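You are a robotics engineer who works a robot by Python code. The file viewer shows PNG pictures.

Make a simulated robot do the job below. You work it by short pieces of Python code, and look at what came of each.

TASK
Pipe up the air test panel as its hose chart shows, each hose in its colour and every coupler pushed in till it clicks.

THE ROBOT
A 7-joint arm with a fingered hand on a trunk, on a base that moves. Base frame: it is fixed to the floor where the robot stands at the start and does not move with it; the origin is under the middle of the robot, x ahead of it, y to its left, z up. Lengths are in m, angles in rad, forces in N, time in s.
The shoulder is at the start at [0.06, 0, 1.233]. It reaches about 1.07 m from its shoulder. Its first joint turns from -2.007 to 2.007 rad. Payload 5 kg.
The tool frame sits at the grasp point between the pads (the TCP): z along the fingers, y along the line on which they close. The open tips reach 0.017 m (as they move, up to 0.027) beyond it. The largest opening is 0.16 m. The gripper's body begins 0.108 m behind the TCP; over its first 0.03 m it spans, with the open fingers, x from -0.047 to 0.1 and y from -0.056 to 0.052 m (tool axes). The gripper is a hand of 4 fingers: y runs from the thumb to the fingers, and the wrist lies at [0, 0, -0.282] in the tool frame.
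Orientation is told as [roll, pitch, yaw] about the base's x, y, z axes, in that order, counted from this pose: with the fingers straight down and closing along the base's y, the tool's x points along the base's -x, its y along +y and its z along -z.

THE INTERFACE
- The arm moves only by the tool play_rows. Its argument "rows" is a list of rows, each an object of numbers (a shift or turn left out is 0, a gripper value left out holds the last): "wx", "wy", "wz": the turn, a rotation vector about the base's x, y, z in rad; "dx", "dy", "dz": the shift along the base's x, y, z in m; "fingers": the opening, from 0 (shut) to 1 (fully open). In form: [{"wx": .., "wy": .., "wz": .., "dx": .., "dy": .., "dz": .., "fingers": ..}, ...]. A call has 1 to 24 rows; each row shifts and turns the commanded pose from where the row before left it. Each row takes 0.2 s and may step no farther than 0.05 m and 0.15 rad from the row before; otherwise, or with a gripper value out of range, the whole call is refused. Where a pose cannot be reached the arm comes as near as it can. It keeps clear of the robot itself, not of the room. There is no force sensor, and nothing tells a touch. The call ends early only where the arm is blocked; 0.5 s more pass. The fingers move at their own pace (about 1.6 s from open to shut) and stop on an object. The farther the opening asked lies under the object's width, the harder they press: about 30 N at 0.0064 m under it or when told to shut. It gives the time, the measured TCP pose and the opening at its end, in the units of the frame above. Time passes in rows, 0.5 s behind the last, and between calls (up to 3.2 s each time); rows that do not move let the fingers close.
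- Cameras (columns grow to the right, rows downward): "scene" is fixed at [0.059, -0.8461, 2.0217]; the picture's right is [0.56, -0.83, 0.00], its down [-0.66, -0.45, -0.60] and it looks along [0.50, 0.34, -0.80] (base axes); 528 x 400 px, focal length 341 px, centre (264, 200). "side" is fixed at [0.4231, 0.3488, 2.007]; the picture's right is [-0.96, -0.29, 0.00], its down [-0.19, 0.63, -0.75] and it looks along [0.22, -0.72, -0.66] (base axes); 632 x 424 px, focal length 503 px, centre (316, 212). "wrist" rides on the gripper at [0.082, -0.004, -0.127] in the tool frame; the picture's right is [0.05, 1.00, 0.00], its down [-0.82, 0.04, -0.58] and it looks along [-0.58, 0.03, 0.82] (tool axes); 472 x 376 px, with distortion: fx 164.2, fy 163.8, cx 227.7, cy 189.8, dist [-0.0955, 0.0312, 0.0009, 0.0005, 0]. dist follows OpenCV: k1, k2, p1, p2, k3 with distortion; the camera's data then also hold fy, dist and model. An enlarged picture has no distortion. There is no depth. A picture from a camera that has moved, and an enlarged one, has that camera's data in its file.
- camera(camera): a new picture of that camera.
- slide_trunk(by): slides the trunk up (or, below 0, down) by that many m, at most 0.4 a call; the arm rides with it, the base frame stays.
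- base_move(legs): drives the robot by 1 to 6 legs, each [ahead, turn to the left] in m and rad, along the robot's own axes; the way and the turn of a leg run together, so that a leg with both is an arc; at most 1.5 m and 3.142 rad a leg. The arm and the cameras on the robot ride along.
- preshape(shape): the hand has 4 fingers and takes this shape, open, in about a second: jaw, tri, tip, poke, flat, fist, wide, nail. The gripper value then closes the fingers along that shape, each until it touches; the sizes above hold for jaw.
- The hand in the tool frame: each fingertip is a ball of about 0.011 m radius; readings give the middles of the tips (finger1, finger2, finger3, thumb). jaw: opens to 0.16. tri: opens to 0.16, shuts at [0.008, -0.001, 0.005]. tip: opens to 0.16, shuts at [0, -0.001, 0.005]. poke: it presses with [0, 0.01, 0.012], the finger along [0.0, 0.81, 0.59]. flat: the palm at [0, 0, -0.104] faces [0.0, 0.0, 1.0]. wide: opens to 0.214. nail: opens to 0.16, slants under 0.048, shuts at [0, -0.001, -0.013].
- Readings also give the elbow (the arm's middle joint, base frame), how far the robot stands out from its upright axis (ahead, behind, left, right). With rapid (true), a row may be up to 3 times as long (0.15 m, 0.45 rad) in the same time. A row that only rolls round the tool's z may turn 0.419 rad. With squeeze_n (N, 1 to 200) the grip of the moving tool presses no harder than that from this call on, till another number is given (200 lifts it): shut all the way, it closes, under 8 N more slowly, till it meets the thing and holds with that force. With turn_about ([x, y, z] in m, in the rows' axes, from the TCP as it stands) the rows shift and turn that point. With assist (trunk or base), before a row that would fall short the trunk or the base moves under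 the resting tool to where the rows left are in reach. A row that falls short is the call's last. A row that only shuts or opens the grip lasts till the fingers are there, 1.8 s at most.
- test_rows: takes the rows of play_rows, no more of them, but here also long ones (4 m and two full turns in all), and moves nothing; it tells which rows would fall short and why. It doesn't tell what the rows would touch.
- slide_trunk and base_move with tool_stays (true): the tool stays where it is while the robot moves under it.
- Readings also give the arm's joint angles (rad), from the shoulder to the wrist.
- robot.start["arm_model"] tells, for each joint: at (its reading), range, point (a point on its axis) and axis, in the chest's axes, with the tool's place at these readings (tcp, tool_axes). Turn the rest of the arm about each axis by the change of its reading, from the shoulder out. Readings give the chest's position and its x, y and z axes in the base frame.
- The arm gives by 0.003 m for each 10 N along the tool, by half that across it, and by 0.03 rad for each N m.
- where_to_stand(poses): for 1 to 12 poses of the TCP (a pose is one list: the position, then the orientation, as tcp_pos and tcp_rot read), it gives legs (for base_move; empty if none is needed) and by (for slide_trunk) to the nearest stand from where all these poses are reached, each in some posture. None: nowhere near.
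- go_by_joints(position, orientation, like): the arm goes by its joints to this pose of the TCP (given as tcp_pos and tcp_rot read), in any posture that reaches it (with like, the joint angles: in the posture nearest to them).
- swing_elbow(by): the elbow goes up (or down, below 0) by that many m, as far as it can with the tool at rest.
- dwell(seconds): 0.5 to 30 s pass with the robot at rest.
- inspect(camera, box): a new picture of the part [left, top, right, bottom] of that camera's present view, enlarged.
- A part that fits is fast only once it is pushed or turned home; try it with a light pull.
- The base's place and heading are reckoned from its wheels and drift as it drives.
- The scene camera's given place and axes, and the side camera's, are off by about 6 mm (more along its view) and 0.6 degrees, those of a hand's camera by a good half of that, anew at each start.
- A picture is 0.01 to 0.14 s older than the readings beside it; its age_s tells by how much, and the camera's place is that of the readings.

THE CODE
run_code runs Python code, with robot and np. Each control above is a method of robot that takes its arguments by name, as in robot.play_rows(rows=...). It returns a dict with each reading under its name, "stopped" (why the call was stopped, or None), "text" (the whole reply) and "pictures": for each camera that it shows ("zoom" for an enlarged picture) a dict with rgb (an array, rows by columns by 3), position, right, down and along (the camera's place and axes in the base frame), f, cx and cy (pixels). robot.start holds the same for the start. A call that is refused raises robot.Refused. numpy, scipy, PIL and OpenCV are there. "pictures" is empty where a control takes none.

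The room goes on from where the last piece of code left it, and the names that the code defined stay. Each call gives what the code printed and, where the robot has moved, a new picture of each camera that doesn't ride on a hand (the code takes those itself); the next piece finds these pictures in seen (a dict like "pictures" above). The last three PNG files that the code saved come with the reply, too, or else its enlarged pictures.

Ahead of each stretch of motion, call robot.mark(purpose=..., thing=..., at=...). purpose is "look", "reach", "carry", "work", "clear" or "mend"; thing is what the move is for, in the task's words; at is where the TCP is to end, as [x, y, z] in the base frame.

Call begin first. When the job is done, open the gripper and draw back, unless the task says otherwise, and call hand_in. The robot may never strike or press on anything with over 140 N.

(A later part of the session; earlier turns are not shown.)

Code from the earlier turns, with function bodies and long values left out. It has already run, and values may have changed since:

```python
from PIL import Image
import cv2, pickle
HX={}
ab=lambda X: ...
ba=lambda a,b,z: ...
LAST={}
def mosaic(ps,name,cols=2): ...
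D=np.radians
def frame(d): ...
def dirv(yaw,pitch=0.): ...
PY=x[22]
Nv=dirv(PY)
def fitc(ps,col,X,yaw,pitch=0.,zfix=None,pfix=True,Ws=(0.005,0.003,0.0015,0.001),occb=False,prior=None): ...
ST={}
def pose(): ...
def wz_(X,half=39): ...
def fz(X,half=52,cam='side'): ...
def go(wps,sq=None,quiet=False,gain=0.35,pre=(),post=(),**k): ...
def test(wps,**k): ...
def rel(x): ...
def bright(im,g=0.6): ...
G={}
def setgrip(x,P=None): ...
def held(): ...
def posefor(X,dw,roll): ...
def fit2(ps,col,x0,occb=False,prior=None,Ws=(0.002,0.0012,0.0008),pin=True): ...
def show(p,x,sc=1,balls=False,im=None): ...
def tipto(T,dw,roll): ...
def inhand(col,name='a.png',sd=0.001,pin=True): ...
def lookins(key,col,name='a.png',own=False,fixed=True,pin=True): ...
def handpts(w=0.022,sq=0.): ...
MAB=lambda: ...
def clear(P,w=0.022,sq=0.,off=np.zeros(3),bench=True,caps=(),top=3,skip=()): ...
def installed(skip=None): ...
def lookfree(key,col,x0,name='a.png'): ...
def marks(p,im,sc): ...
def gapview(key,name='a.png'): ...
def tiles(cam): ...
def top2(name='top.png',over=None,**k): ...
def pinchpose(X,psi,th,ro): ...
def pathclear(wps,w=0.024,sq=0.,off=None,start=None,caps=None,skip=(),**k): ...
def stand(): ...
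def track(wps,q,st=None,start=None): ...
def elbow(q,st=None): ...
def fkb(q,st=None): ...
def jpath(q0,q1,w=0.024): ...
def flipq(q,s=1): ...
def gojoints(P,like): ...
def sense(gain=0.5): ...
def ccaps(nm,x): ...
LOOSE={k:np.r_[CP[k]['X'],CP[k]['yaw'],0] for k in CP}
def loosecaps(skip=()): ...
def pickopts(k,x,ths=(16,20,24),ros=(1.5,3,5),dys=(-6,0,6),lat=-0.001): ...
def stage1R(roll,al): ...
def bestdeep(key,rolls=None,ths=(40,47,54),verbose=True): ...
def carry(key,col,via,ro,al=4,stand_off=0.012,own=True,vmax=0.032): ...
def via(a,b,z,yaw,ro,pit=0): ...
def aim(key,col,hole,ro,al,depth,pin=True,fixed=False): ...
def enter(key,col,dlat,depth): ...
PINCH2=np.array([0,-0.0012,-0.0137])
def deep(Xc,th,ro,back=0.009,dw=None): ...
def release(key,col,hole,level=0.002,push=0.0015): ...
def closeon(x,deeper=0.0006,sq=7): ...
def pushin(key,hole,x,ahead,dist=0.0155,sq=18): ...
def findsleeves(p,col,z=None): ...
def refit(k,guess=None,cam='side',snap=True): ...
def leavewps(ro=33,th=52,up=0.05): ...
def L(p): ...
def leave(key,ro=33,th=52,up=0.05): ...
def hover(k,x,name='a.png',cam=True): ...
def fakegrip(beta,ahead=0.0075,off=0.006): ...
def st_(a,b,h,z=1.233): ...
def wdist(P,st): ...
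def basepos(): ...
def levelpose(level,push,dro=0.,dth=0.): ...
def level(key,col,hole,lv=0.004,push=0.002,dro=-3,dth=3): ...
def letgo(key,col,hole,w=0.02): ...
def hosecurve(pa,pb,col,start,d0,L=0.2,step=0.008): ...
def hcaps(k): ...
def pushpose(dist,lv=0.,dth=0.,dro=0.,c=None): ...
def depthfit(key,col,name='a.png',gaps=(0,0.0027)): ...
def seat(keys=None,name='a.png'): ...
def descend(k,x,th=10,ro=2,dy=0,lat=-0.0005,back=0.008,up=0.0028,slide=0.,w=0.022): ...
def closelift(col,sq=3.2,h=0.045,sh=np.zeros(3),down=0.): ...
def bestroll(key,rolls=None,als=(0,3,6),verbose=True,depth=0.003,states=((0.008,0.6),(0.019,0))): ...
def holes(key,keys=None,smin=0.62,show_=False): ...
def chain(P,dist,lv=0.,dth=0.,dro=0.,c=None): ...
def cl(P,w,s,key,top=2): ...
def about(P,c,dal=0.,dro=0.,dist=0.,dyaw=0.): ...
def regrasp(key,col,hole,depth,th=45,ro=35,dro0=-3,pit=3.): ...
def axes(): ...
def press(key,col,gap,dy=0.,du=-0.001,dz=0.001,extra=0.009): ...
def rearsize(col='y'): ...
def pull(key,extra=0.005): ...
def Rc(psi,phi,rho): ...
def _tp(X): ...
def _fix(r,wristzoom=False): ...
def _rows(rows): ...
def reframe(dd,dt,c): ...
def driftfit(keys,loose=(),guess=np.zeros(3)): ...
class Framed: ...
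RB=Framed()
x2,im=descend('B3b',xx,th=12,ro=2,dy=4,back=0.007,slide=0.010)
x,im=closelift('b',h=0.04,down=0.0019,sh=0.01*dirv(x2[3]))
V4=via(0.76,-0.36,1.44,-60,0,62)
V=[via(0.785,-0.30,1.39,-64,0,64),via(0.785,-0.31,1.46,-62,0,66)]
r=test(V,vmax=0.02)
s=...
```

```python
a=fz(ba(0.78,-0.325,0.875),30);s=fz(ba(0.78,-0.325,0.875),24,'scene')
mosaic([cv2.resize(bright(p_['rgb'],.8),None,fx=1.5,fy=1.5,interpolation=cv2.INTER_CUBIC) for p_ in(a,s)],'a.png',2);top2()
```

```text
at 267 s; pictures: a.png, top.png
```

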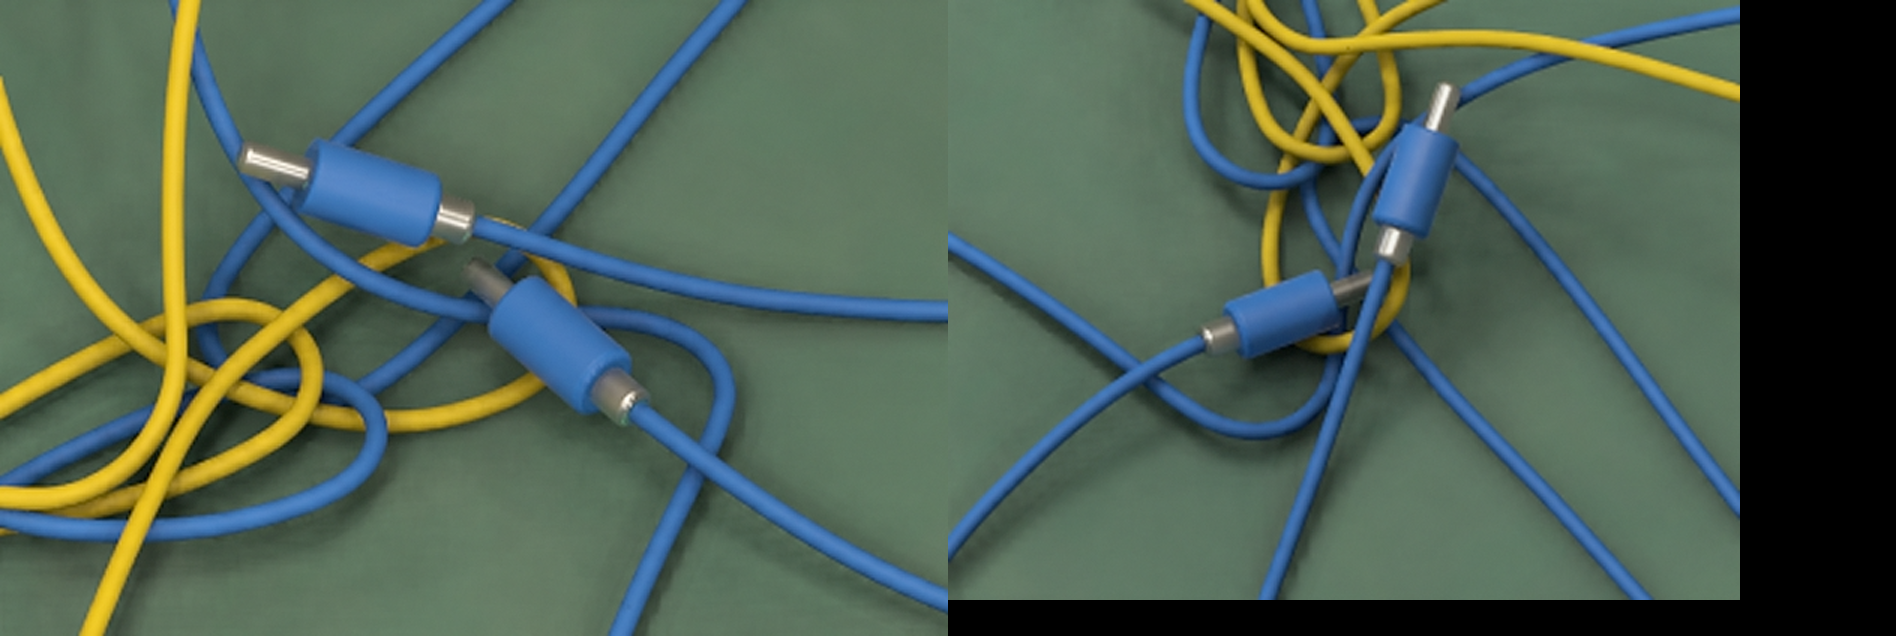

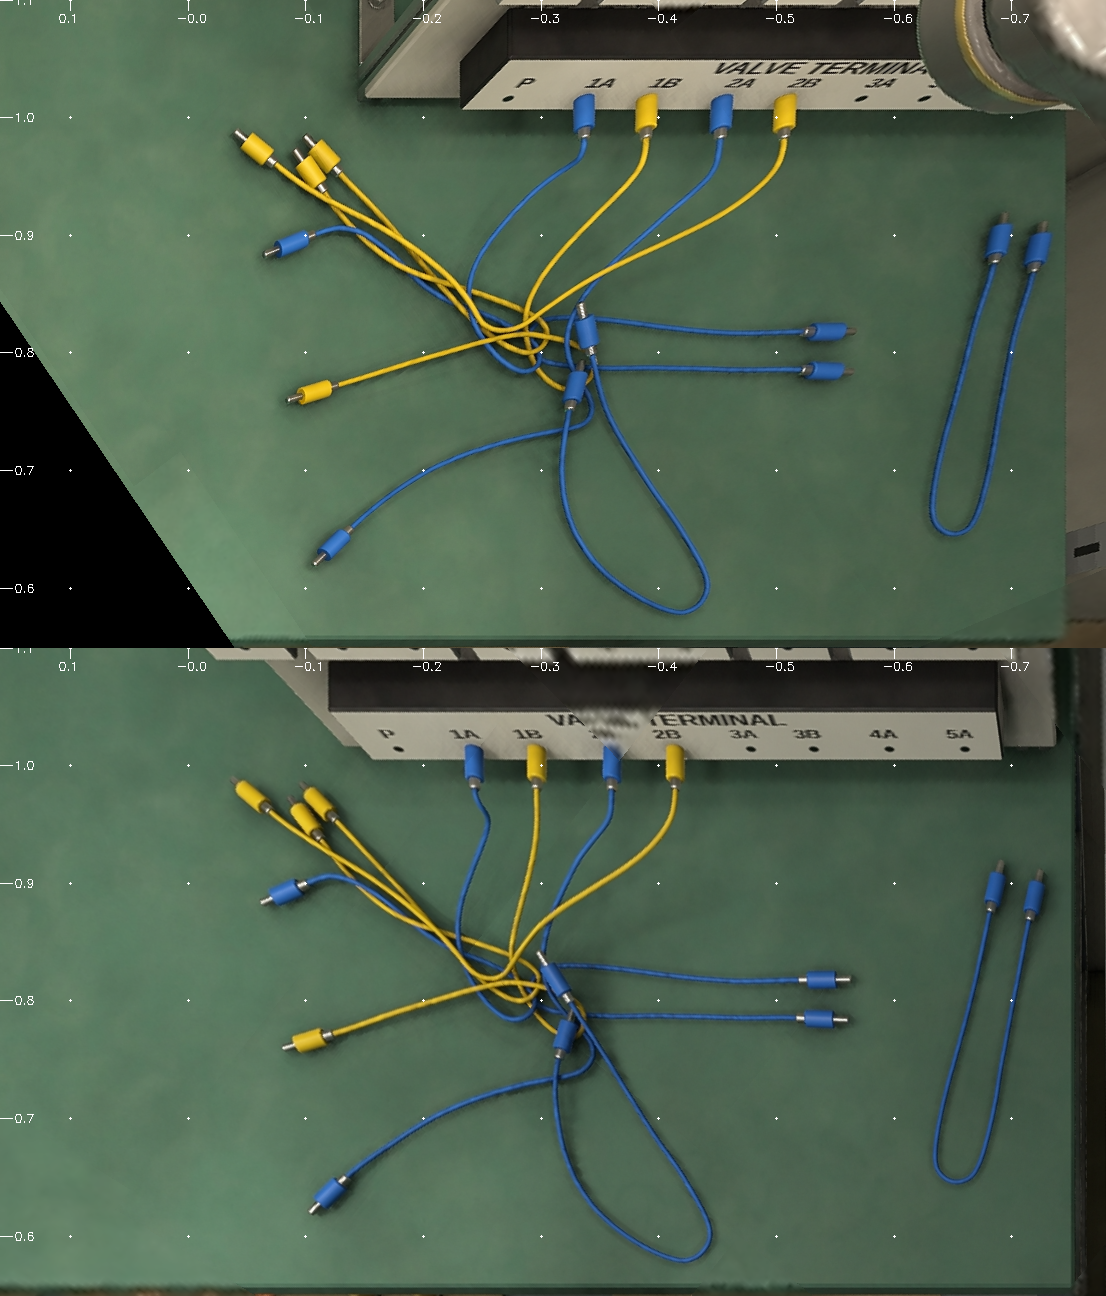

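```python
def refit3(k,a,b,z,yaw,pit=0,half=30):
    X=ba(a,b,z);ps=[fz(X,half+8),fz(X,half+4,'scene')];col=k[0].lower();rs=[]
    for p_ in ps:
        c=findsleeves(p_,col,z);c0=min(c,key=lambda t:np.linalg.norm(t[0]-X))[0];rs.append((np.array(p_['position']),(c0-p_['position'])/np.linalg.norm(c0-p_['position'])))
    A_=sum(np.eye(3)-np.outer(d,d) for o,d in rs);X=np.linalg.solve(A_,sum((np.eye(3)-np.outer(d,d))@o for o,d in rs))
    x,n,e=fitc(ps,col,X,PY+D(yaw),D(pit),pfix=False,Ws=(0.003,0.0015,0.001));x,info=fit2(ps,col,x)
    print(k,np.round(ab(x[:3]),4),round(np.degrees(x[3]-PY),1),round(np.degrees(x[4]),1),info);LOOSE[k]=x;return [show(p_,x) for p_ in ps]
ims=refit3('B3a',0.81,-0.322,0.89,18,15)+refit3('B3b',0.765,-0.32,0.88,-10,0);mosaic(ims,'a.png',2)
```

```text
B3a [ 0.8064 -0.3197  0.8945] 16.5 16.6 {'s': (49, 1.3), 'p': (31, 0.7), 't': (9, 1.0)}
B3b [ 0.7673 -0.3232  0.8753] -15.4 -1.9 {'s': (69, 0.4), 'p': (47, 0.1), 't': (19, 0.1)}
at 267 s; pictures: a.png
```

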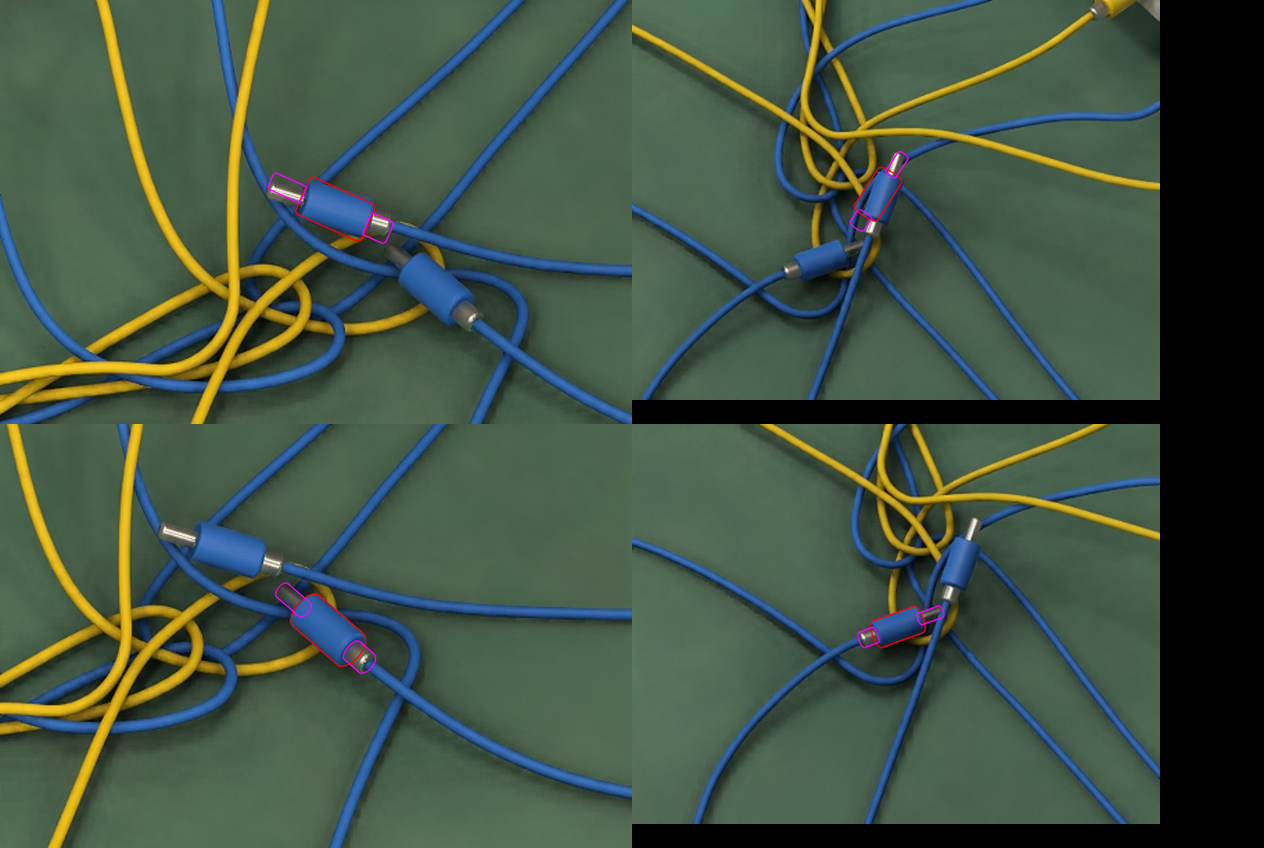

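```python
def gpose(x,beta,roll,back=0.007,off=0.,lat=0.):
    d=np.array([-np.cos(D(beta)),0,np.sin(D(beta))]);A=np.c_[d,[0,1,0],np.cross(d,[0,1,0])]
    dw,e1,e2=frame(dirv(x[3],x[4]));yw=np.cos(D(roll))*e1+np.sin(D(roll))*e2;uw=np.cross(dw,yw);R=np.c_[dw,yw,uw]@A.T
    return x[:3]-back*dw+off*uw+lat*yw-R@PINCH2,R
x=LOOSE['B3a'].copy();x[3]=PY+D(19)
hv=gpose(x,22,18,0.016,0.034);wps=[pinchpose(ba(0.77,-0.34,1.18),-25,55,8),pinchpose(ba(0.775,-0.34,1.0),12,42,16),hv+(0.025,)]
pathclear(wps,w=0.022);r=test(wps,vmax=0.045)
if 'every row' in r['text']:
    RB.mark(purpose='mend',thing='blue hose coupler for 3A, which slipped out',at=L(gpose(x,22,18)[0]))
    go(wps,fing=0.023,sq=30,vmax=0.045,post=[{}])
    q=wz_(x[:3],40);s=fz(x[:3],40);y,n,e=fitc([q],'b',x[:3],x[3],x[4],pfix=False,prior=lambda y:[((y[:3]-x[:3])@q['along'])/0.001]);y,info=fit2([q],'b',y,prior=lambda y:[((y[:3]-x[:3])@q['along'])/0.001])
    print(ab(y[:3]),np.degrees(y[3]-PY),np.degrees(y[4]),info,ab(np.array(LAST['elbow'])));mosaic([bright(show(q,y),.6),bright(s['rgb'],.8)],'a.png',2)
```

```text
clear 68 [(32.8, 67, 'thumb', 'bench'), (54.0, 67, 'finger', 'bench'), (61.9, 0, 'front', 'ledge'), (68.6, 67, 'rear', 'bench')]
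17 rows: would fall short: row 8, 9, 10, 11, 12, 13 (row 8: joint 4 at its end (1 is at the shoulder); short by 0.024 m and 0.087 rad; another posture of the arm reaches the last pose; with assist the robot looks for a place from which the rows are in reach)
at 267 s; pictures: scene, side
```

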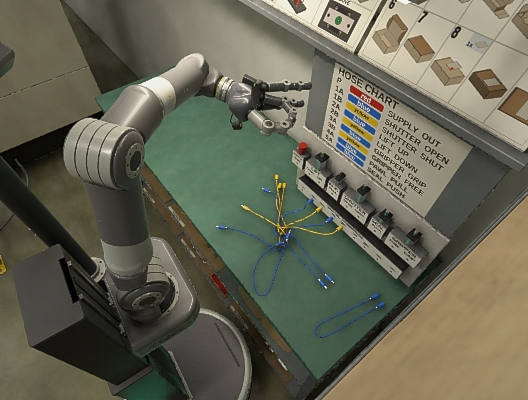

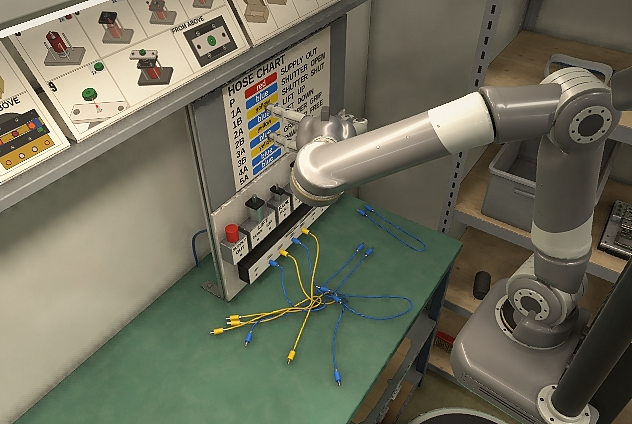

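```python
wps=[pinchpose(ba(0.81,-0.33,1.20),-35,42,6),pinchpose(ba(0.795,-0.33,1.02),2,34,14),hv+(0.025,)]
pathclear(wps,w=0.022);r=test(wps+[gpose(x,22,18)],vmax=0.045)
if 'every row' in r['text']:
    RB.mark(purpose='mend',thing='blue hose coupler for 3A, which slipped out',at=L(gpose(x,22,18)[0]))
    go(wps,fing=0.023,sq=30,vmax=0.045,post=[{}])
    q=wz_(x[:3],40);s=fz(x[:3],40);y,n,e=fitc([q],'b',x[:3],x[3],x[4],pfix=False,prior=lambda y:[((y[:3]-x[:3])@q['along'])/0.001]);y,info=fit2([q],'b',y,prior=lambda y:[((y[:3]-x[:3])@q['along'])/0.001])
    print(ab(y[:3]),np.degrees(y[3]-PY),np.degrees(y[4]),info,ab(np.array(LAST['elbow'])));mosaic([bright(show(q,y),.6),bright(s['rgb'],.8)],'a.png',2)
```

```text
clear 69 [(32.8, 68, 'thumb', 'bench'), (54.0, 68, 'finger', 'bench'), (60.5, 0, 'front', 'ledge'), (68.6, 68, 'rear', 'bench')]
17 rows: every row is in reach
rows 18 t 271.6 at [ 0.793  -0.3308  0.9114] dev mm [ 1.2 -3.4  1.3] [0.    0.001 0.004] w 0.0205 q [1.107, 1.049, 0.904, 2.248, -2.779, 0.051, 0.19]
[ 0.8071 -0.3189  0.8894] 29.942637819679312 20.36353646243252 {'s': (67, 0.2), 'p': (31, 0.3), 't': (18, 0.3)} [ 0.4475 -0.6404  1.4035]
at 272 s; pictures: scene, side, a.png
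```

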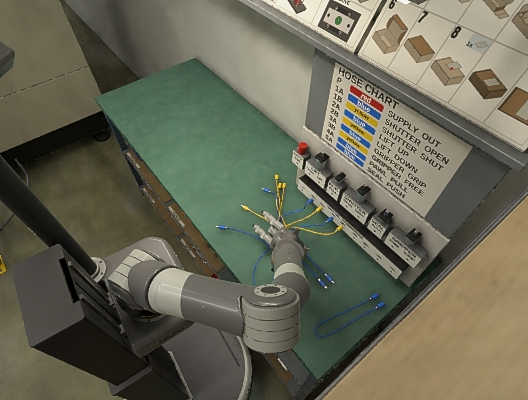

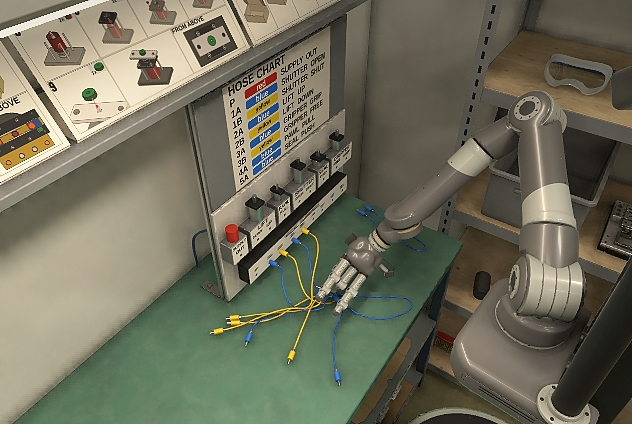

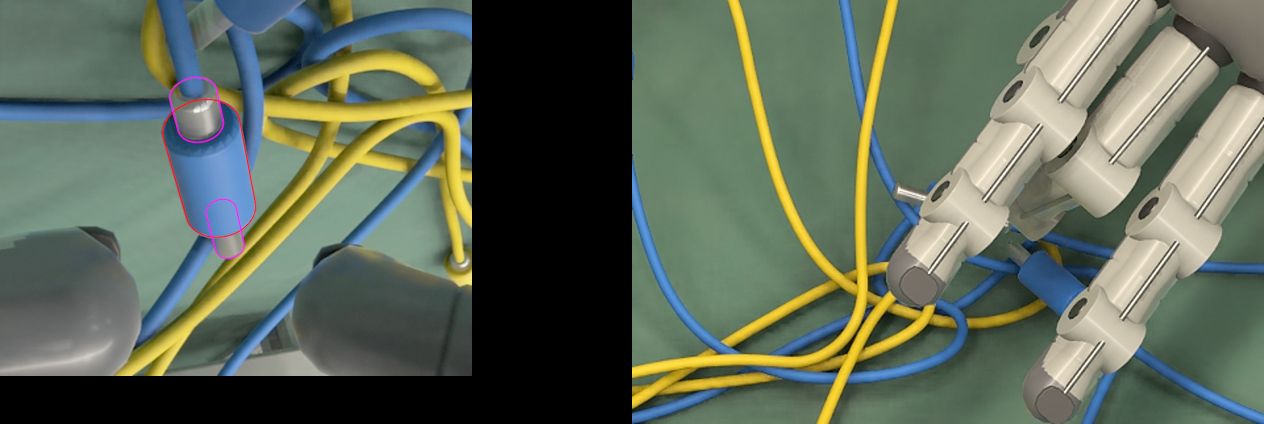

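```python
xr=y.copy();xr[:3]+=0.5*ST['dev'][0]
wps=[gpose(xr,15,11,0.009,0.016)+(0.008,),gpose(xr,15,11,0.0065,0.0015)+(0.005,)]
print(track(wps,np.array(LAST['joint angles']),start=pose()));r=test(wps,wmax=0.07)
def where(col,x0,half=45):
    q=wz_(x0[:3],half);pr=lambda y:[((y[:3]-x0[:3])@q['along'])/0.002]
    y,n,e=fitc([q],col,x0[:3],x0[3],x0[4],pfix=False,occb=True,prior=pr);y,info=fit2([q],col,y,True,prior=pr)
    p,R=pose();d=dirv(y[3],y[4]);v=y[:3]-(p+R@PINCH2);yv=R[:,1]-d*(R[:,1]@d);yv/=np.linalg.norm(yv);dt=R.T@d
    print('yaw',round(np.degrees(y[3]-PY),1),'pitch',round(np.degrees(y[4]),1),'beta',round(np.degrees(np.arctan2(dt[2],-dt[0])),1),'skew',round(np.degrees(np.arcsin(dt[1])),1),'ahead,y,up',np.round(1000*np.array([v@d,v@yv,v@np.cross(d,yv)]),1),info,LAST['fingertips'][1::2])
    return y,np.hstack([bright(show(q,y,1,True),.6),bright(q['rgb'],.6)])
if 'every row' in r['text']:
    go(wps,gain=0,wmax=0.07,fing=0.023,post=[{}]);y2,im=where('b',xr);Image.fromarray(im).save('a.png')
```

```text
(array([ 0.8959,  1.0174,  0.7749,  2.1516, -2.4649,  0.0096, -0.1939]), np.float64(0.0), np.float64(0.2), np.float64(0.12))
8 rows: every row is in reach
rows 9 t 273.5 at [ 0.8071 -0.317   0.8785] dev mm [ 0.5 -0.3 -0.1] [ 0.006 -0.001 -0.001] w 0.0205 q [0.895, 1.019, 0.775, 2.155, -2.794, 0.01, 0.136]
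yaw 30.1 pitch 20.6 beta 14.8 skew 0.2 ahead,y,up [ 5.6 -0.8 -1.5] {'s': (72, 0.4), 'p': (24, 0.4), 't': (17, 0.3)} [[0.0001, 0.0224, -0.0111], [0.0004, -0.024, -0.0136]]
at 274 s; pictures: scene, side, a.png
```

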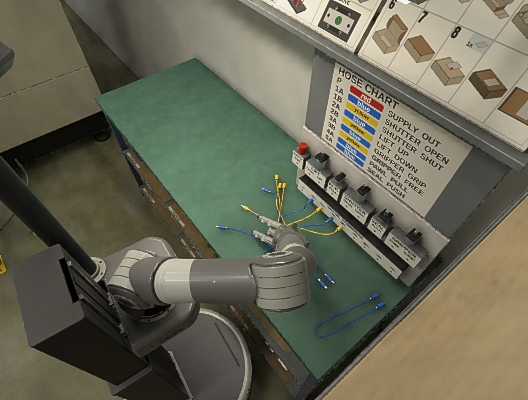

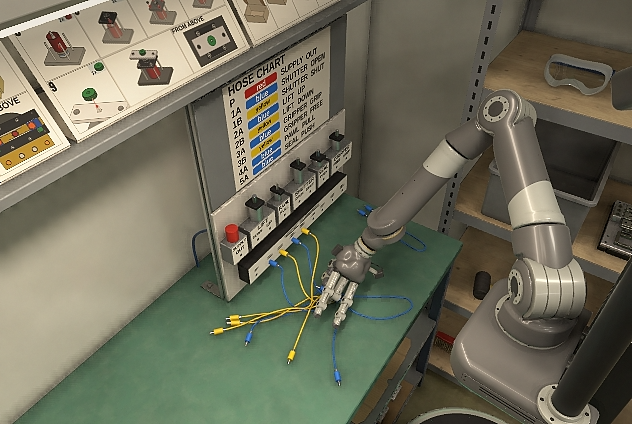

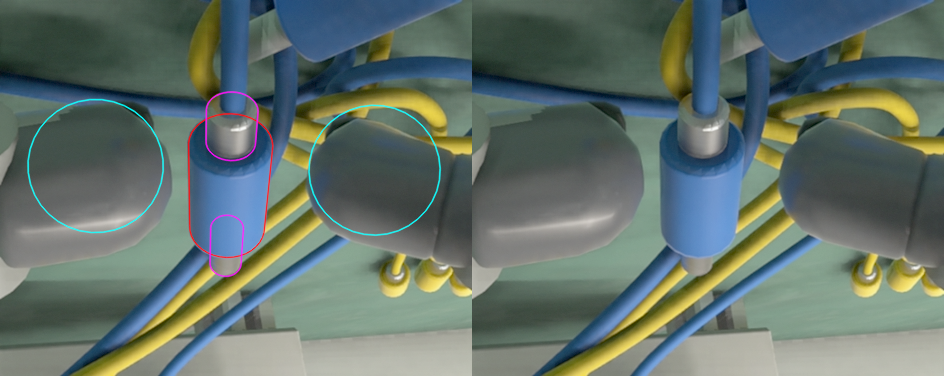

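```python
p,R=pose();d=dirv(y2[3],y2[4]);setgrip(y2,(p-0.0015*d,R))
RB.mark(purpose='carry',thing='blue hose coupler to socket 3A',at=L(HX['3A']-0.04*Nv))
ST['cmd']=(p-0.0015*d,R);dd=-0.0015*d
P1=posefor(y2[:3]+ba(0,-0.012,0.045),dirv(PY+D(24),D(8)),D(10));r=test([P1])
go([P1+(0.009,)],pre=[dict(dx=dd[0],dy=dd[1],dz=dd[2]),dict(fingers=0.0)],sq=5,gain=0.2,wmax=0.06);print(LAST['fingertips'])
x,q=inhand('b');s=fz(ba(0.79,-0.32,0.9),52);mosaic([bright(show(q,x),.6),bright(s['rgb'],.8)],'a.png',2)
```

```text
2 rows: every row is in reach
rows 9 t 276.3 at [ 0.8039 -0.3309  0.9229] dev mm [-0.5 -0.6 -0.8] [-0.001 -0.004  0.001] w 0.0097 q [0.483, 0.66, 0.417, 2.138, -2.433, -0.255, 0.347]
[[0.0296, 0.0997, 0.0016], [0.0, 0.0151, -0.012], [-0.0294, 0.11, -0.0022], [-0.0003, -0.0174, -0.0145]]
in hand [ -7.5  -0.8 -11. ] ahead 7.9 offset 0.8 beta 14.5 yaw 22.3 pitch 8.0 {'s': (36, 0.5), 'p': (29, 0.1), 't': (19, 0.5)} w 0.0097
at 276 s; pictures: scene, side, a.png
```

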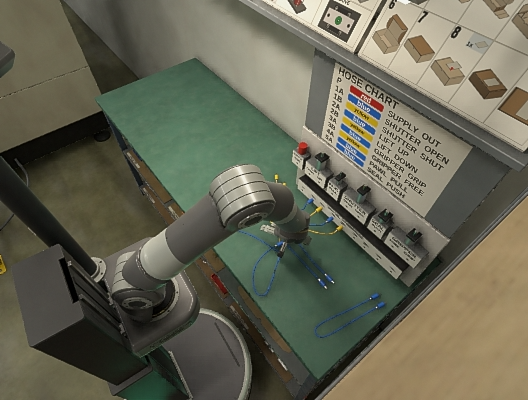

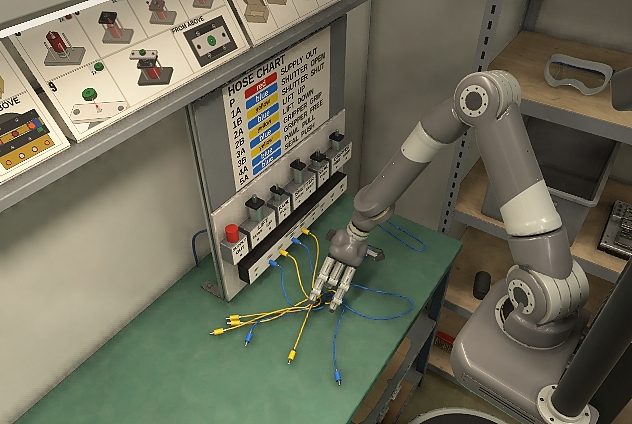

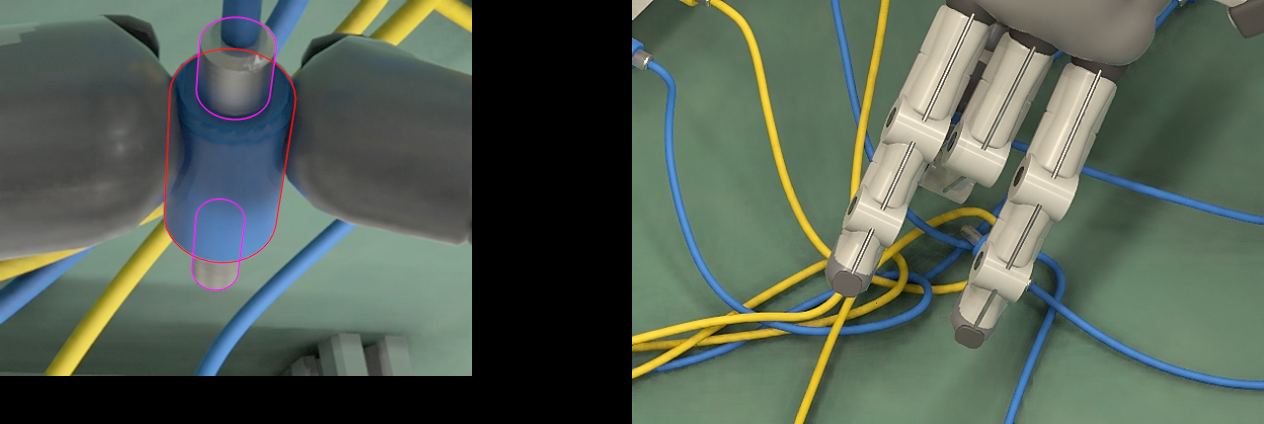

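```python
o=bestroll('3A',als=(0,3,6),depth=0.005,states=((0.009,0.6),(0.009,1.1)));al,ro=4,40
V=[via(0.825,-0.39,0.985,12,20,4),via(0.86,-0.48,0.98,2,34,4)]
res_=carry('3A','b',V,ro,al,vmax=0.028,stand_off=0.013)
```

```text
3A [(0, 46, 4.4, 'front', 'shutter'), (3, 46, 5.3, 'front', 'terminal'), (6, 48, 5.8, 'front', 'shutter')]
clear 32 [(17.7, 31, 'front', 'terminal'), (20.5, 31, 'front', 'shutter'), (31.1, 31, 'finger', '2B'), (52.5, 26, 'front', 'pawl')]
12 rows: every row is in reach
rows 13 t 279.2 at [ 0.924  -0.4892  0.9365] dev mm [-1.2  0.8  0.4] [0.001 0.    0.   ] w 0.0097 q [0.649, 1.026, 0.286, 1.415, -2.187, -1.08, 0.915]
elbow [ 0.56 -0.55  1.4 ]
holes [('PULL', 0.06), ('OPEN', 0.14), ('3B', 0.99), ('4A', 0.23), ('3A', 0.97)] err 0.2 off [ 1.1 -0.4 -2.2]
in hand [ -7.7  -0.8 -10.6] ahead 8.2 offset 1.2 beta 13.7 yaw -3.1 pitch 3.7 {'s': (31, 0.5), 'p': (26, 0.1), 't': (20, 0.5)} w 0.0097
tip from hole [-15.4   1.4   1.4] centre [-39.3   2.8  -0.2]
at 279 s; pictures: scene, side, a.png
```

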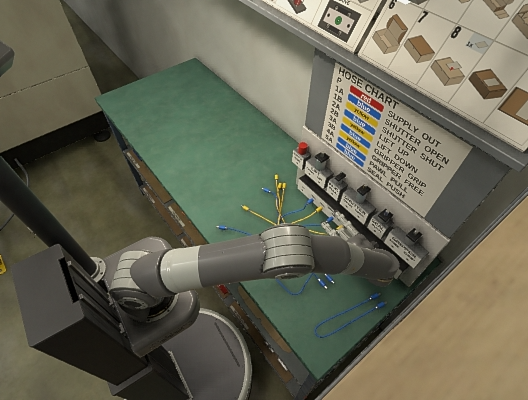

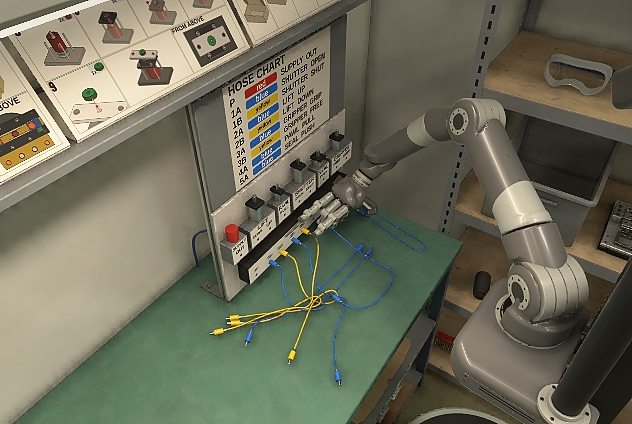

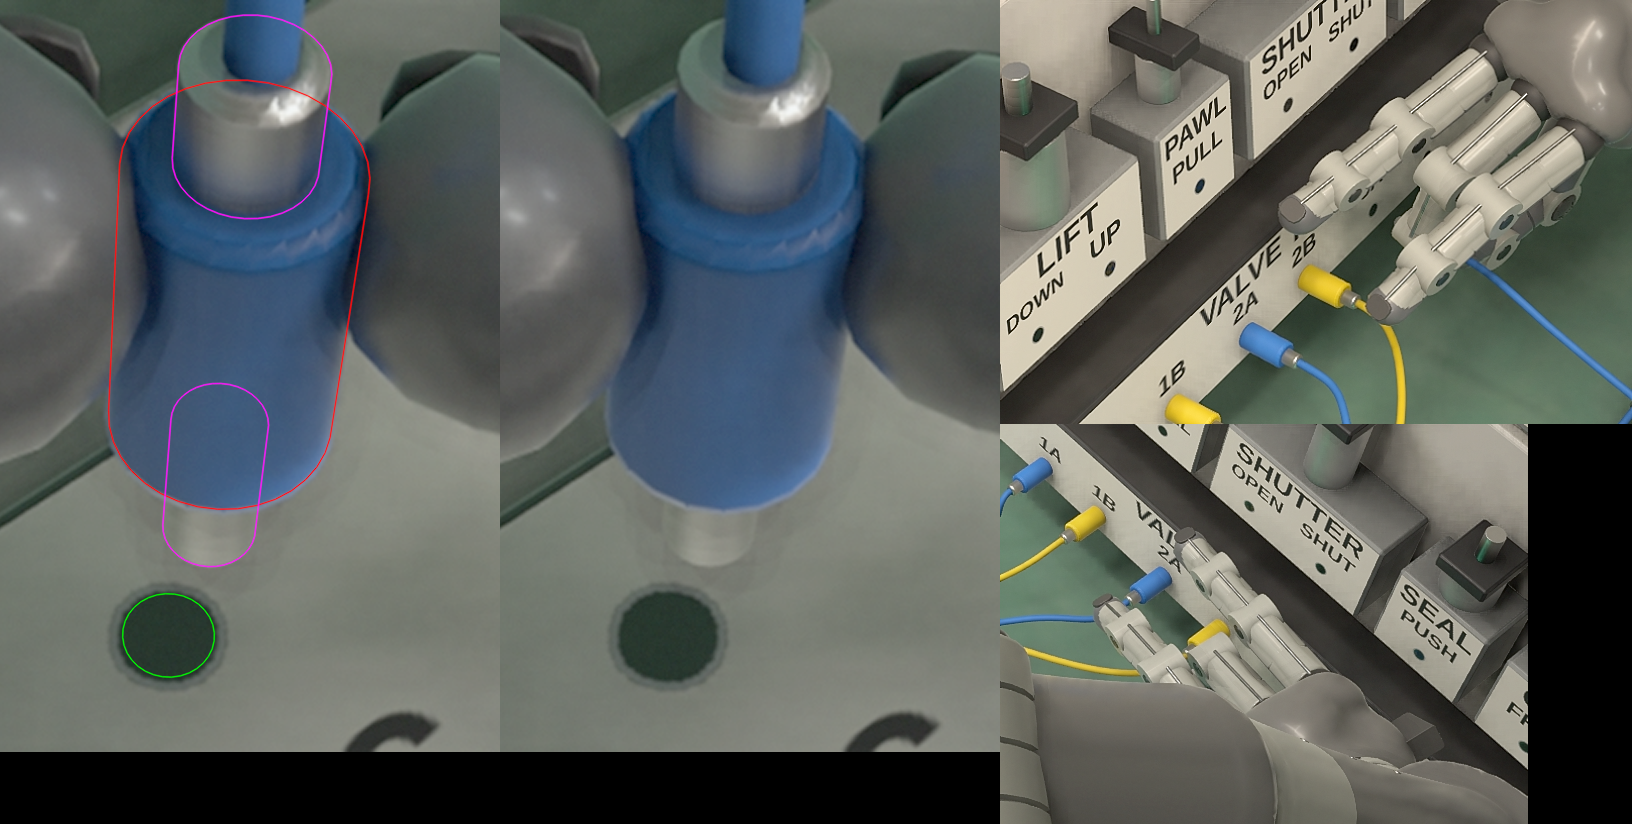

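```python
x,hole,tip=res_;al,ro=2.5,42
RB.mark(purpose='work',thing='blue hose coupler into socket 3A',at=L(tipto(hole+0.012*Nv,stage1R(D(ro),D(al)),D(ro))[0]))
x,hole,tip=aim('3A','b',hole,ro,al,-0.001)
```

```text
[(np.float64(10.9), 'front', 'shutter'), (np.float64(14.2), 'front', 'terminal')] [(np.float64(3.9), 'front', 'shutter')]
rows 4 t 280.5 at [ 0.9378 -0.491   0.9363] dev mm [ 2.5  0.6 -0.8] [-0.002  0.002 -0.002] w 0.0097 q [0.621, 1.091, 0.279, 1.279, -2.189, -1.199, 1.026]
holes [('PULL', 0.18), ('OPEN', 0.2), ('3B', 0.95), ('4A', 0.21)] err 0.0 off [ 0.9 -0.6 -2.5]
in hand [ -7.6  -0.8 -10.7] ahead 8.1 offset 1.0 beta 14.3 yaw -1.1 pitch 1.5 {'s': (29, 0.4), 'p': (28, 0.0), 't': (19, 0.4)} w 0.0097
tip from hole [-1.   0.4  0.2] centre [-24.9   0.8  -0.4]
at 280 s; pictures: scene, side, a.png
```

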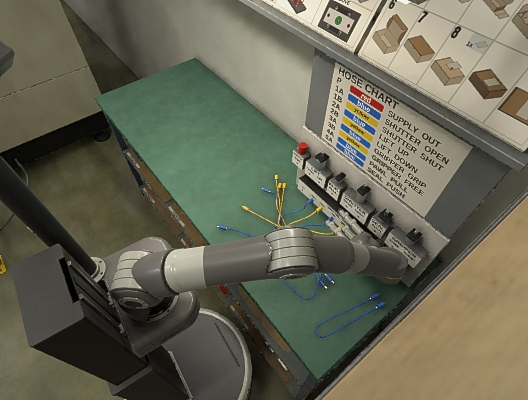

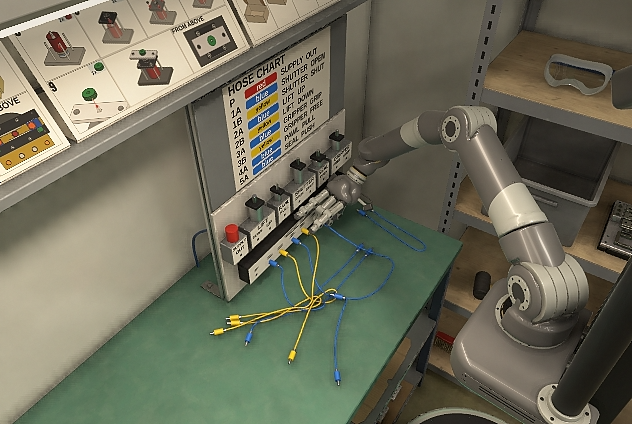

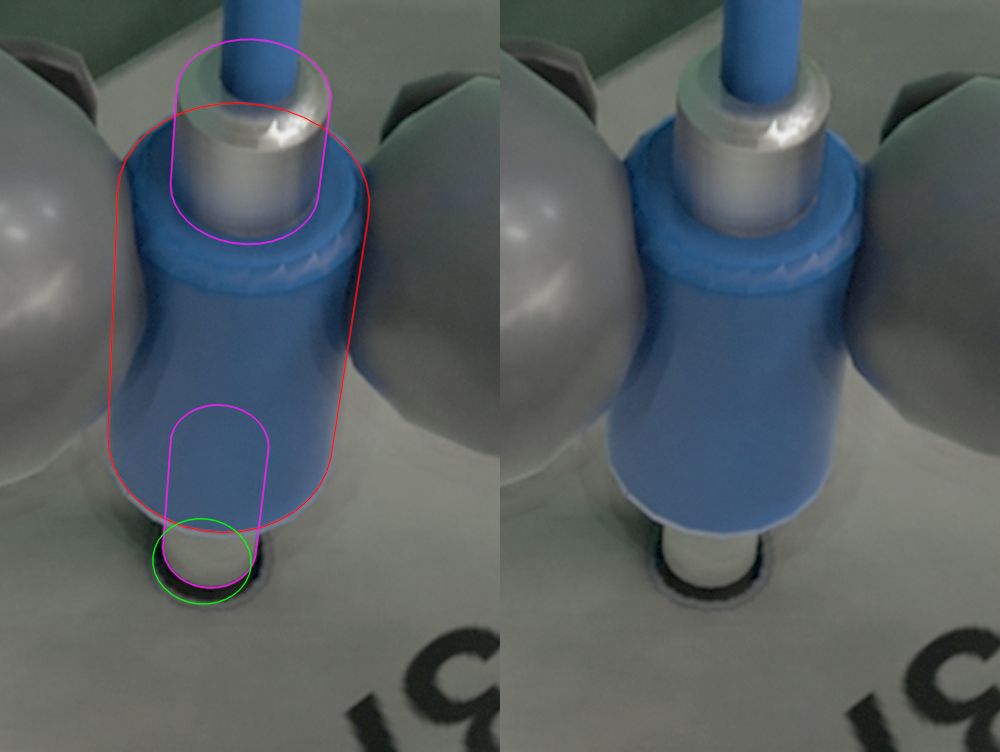

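```python
P2=about(pose(),hole,0,0,0.0075);print(cl(P2,0.009,1.1,'3A'))
go([P2+(0.0026,)],gain=0,ease=False,sq=11);print(LAST['fingertips'])
x,hole,tip=lookins('3A','b',fixed=False,pin=False)
for dth in(10,16,22):
    print(dth,[(dro,cl(chain(pose(),0.012-(tip-hole)@Nv+0.003,0,dth,dro,hole),0.008,1.15,'3A',1)[0]) for dro in(-4,-2,0,2)])
```

```text
[(0.3, 'front', 'terminal'), (7.5, 'front', 'shutter')]
rows 3 t 281.5 at [ 0.9453 -0.491   0.9363] dev mm [-0.2 -0.7 -0.6] [-0.002  0.002 -0.003] w 0.0096 q [0.614, 1.103, 0.276, 1.253, -2.189, -1.21, 1.042]
[[0.03, 0.0957, 0.004], [0.0006, 0.0142, -0.0113], [-0.0298, 0.1039, 0.0007], [0.0003, -0.0169, -0.0149]]
holes [('PULL', 0.96), ('OPEN', 0.17), ('3B', 0.97), ('4A', 0.15)] err 0.04 off [ 0.4  0.6 -1.8]
in hand [ -7.5  -0.6 -10.7] ahead 8.1 offset 0.8 beta 16.2 yaw 1.4 pitch 1.2 {'s': (24, 0.3), 't': (19, 0.3)} w 0.0096
tip from hole [ 7.   0.5 -0.5] centre [-17.   -0.1  -1. ]
10 [(-4, (-2.8, 'front', 'terminal')), (-2, (-0.2, 'front', 'terminal')), (0, (2.4, 'front', 'terminal')), (2, (4.9, 'front', 'terminal'))]
16 [(-4, (-0.0, 'front', 'terminal')), (-2, (2.6, 'front', 'terminal')), (0, (5.1, 'front', 'terminal')), (2, (5.9, 'thumb', 'terminal'))]
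22 [(-4, (2.8, 'front', 'terminal')), (-2, (5.3, 'front', 'terminal')), (0, (6.2, 'thumb', 'terminal')), (2, (6.2, 'thumb', 'terminal'))]
at 281 s; pictures: scene, side, a.png
```

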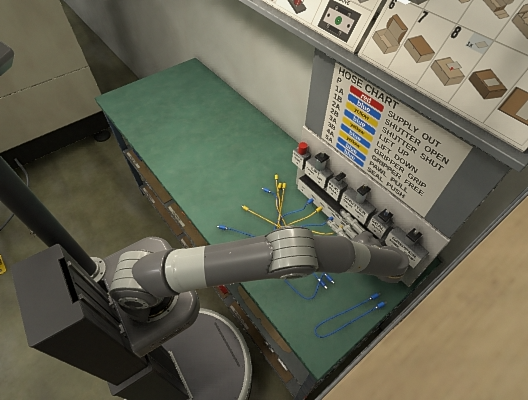

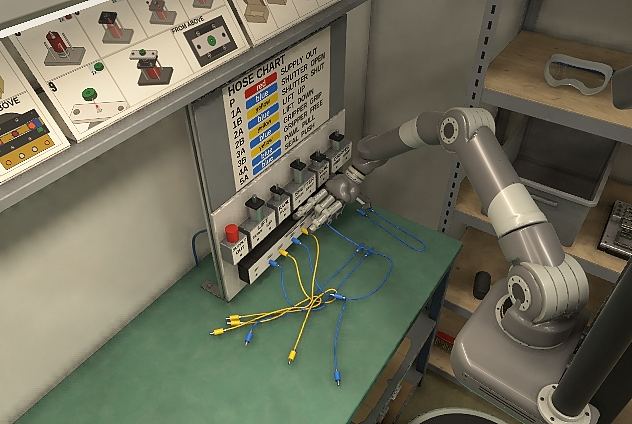

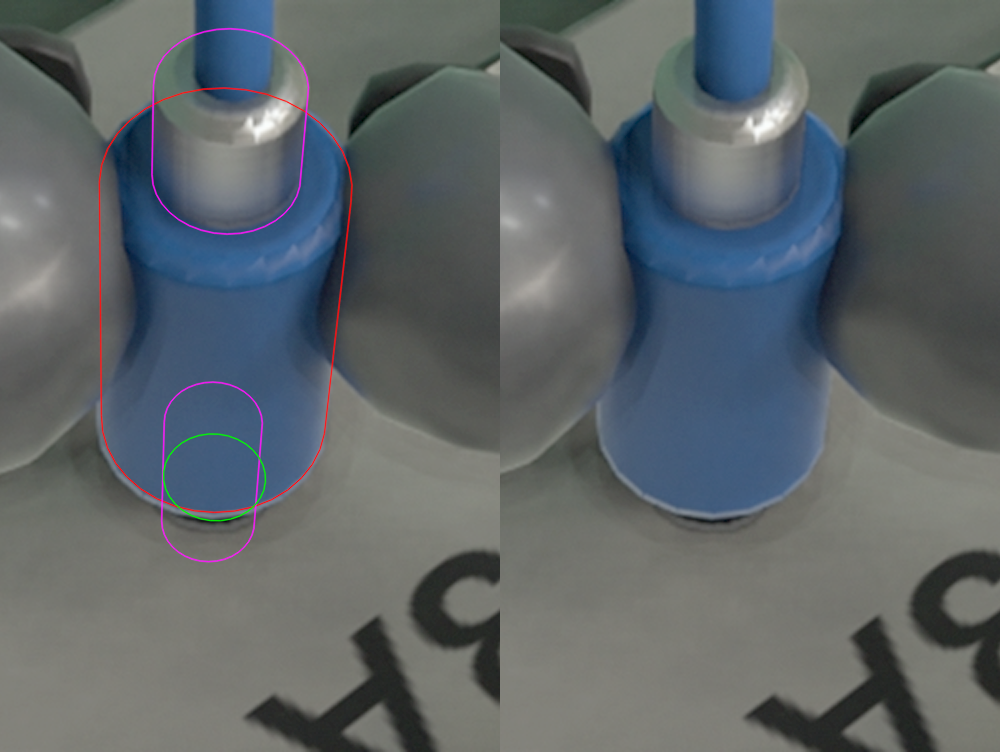

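```python
def home(key,col,hole,gap,dth=16,dro=0,lv=0.):
    P1=chain(pose(),0.002,lv,dth*0.8,dro,hole);P2=chain(P1,gap+0.007,0,dth*0.2,0,hole)
    go([P1+(0.002,),P2+(0.003,)],gain=0,ease=False,sq=23,wmax=0.08,post=[{}]);print(LAST['fingertips'])
    return depthfit(key,col)
x,hole=home('3A','b',hole,0.0053)
```

```text
rows 9 t 283.4 at [ 0.9623 -0.4918  0.9372] dev mm [-5.7  0.8 -1.3] [-0.004 -0.004  0.005] w 0.0089 q [0.757, 1.063, 0.412, 1.501, -2.04, -0.846, 0.621]
[[0.0307, 0.0955, 0.0033], [0.0, 0.0146, -0.0131], [-0.0298, 0.1039, 0.0007], [0.0002, -0.0159, -0.0159]]
holes [('PULL', 0.18), ('OPEN', 0.17), ('SHUT', 0.2), ('3B', 0.97), ('4A', 0.02)] err 0.01 off [0.8 0.1 0.3]
gap -4.8 yaw -0.2 pitch 2.5 {'s': (22, 0.4), 't': (11, 0.5)}
gap -4.8 yaw -0.1 pitch 2.5 {'s': (22, 0.5), 't': (11, 0.5)}
at 283 s; pictures: scene, side, a.png
```

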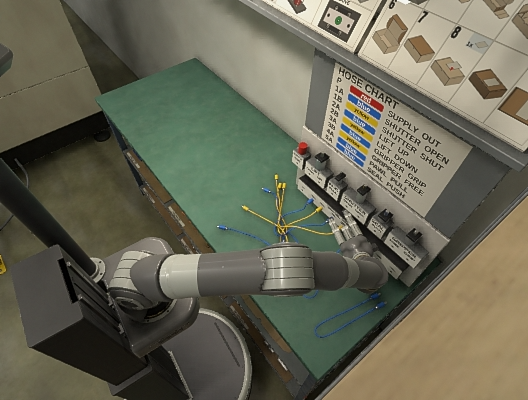

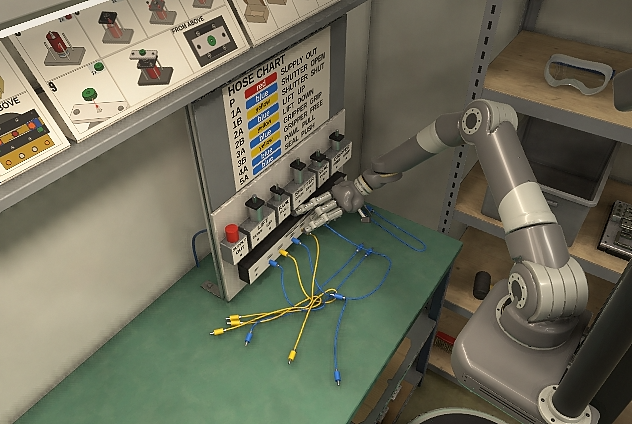

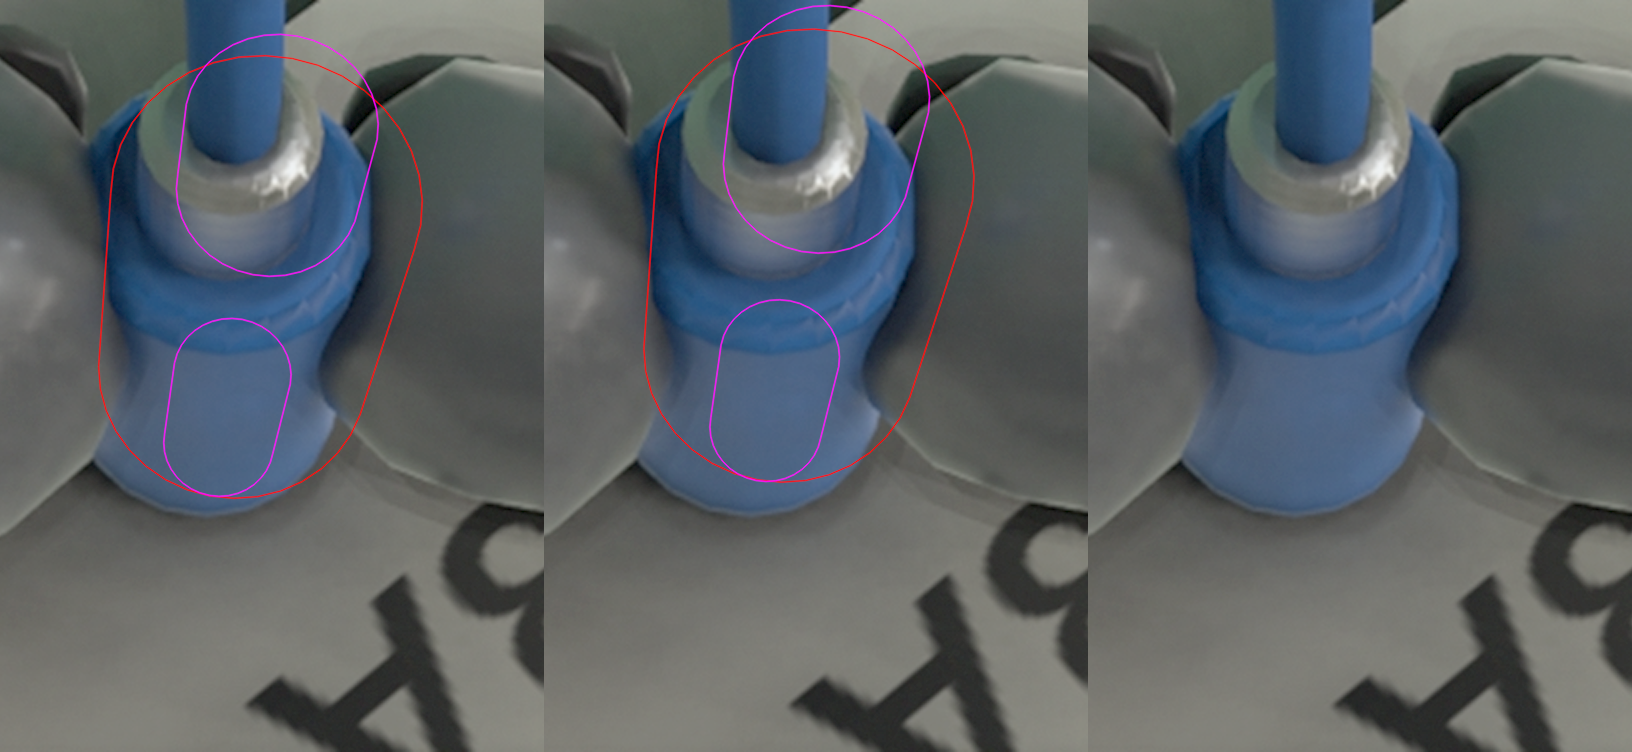

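```python
pull('3A')
```

```text
rows 5 t 284.7 at [ 0.9516 -0.4918  0.9372] dev mm [ 3.6 -0.3 -0.2] [-0.003 -0.001  0.002] w 0.0075 q [0.763, 1.051, 0.412, 1.52, -2.032, -0.841, 0.609]
at 285 s; pictures: scene, side, a.png
```

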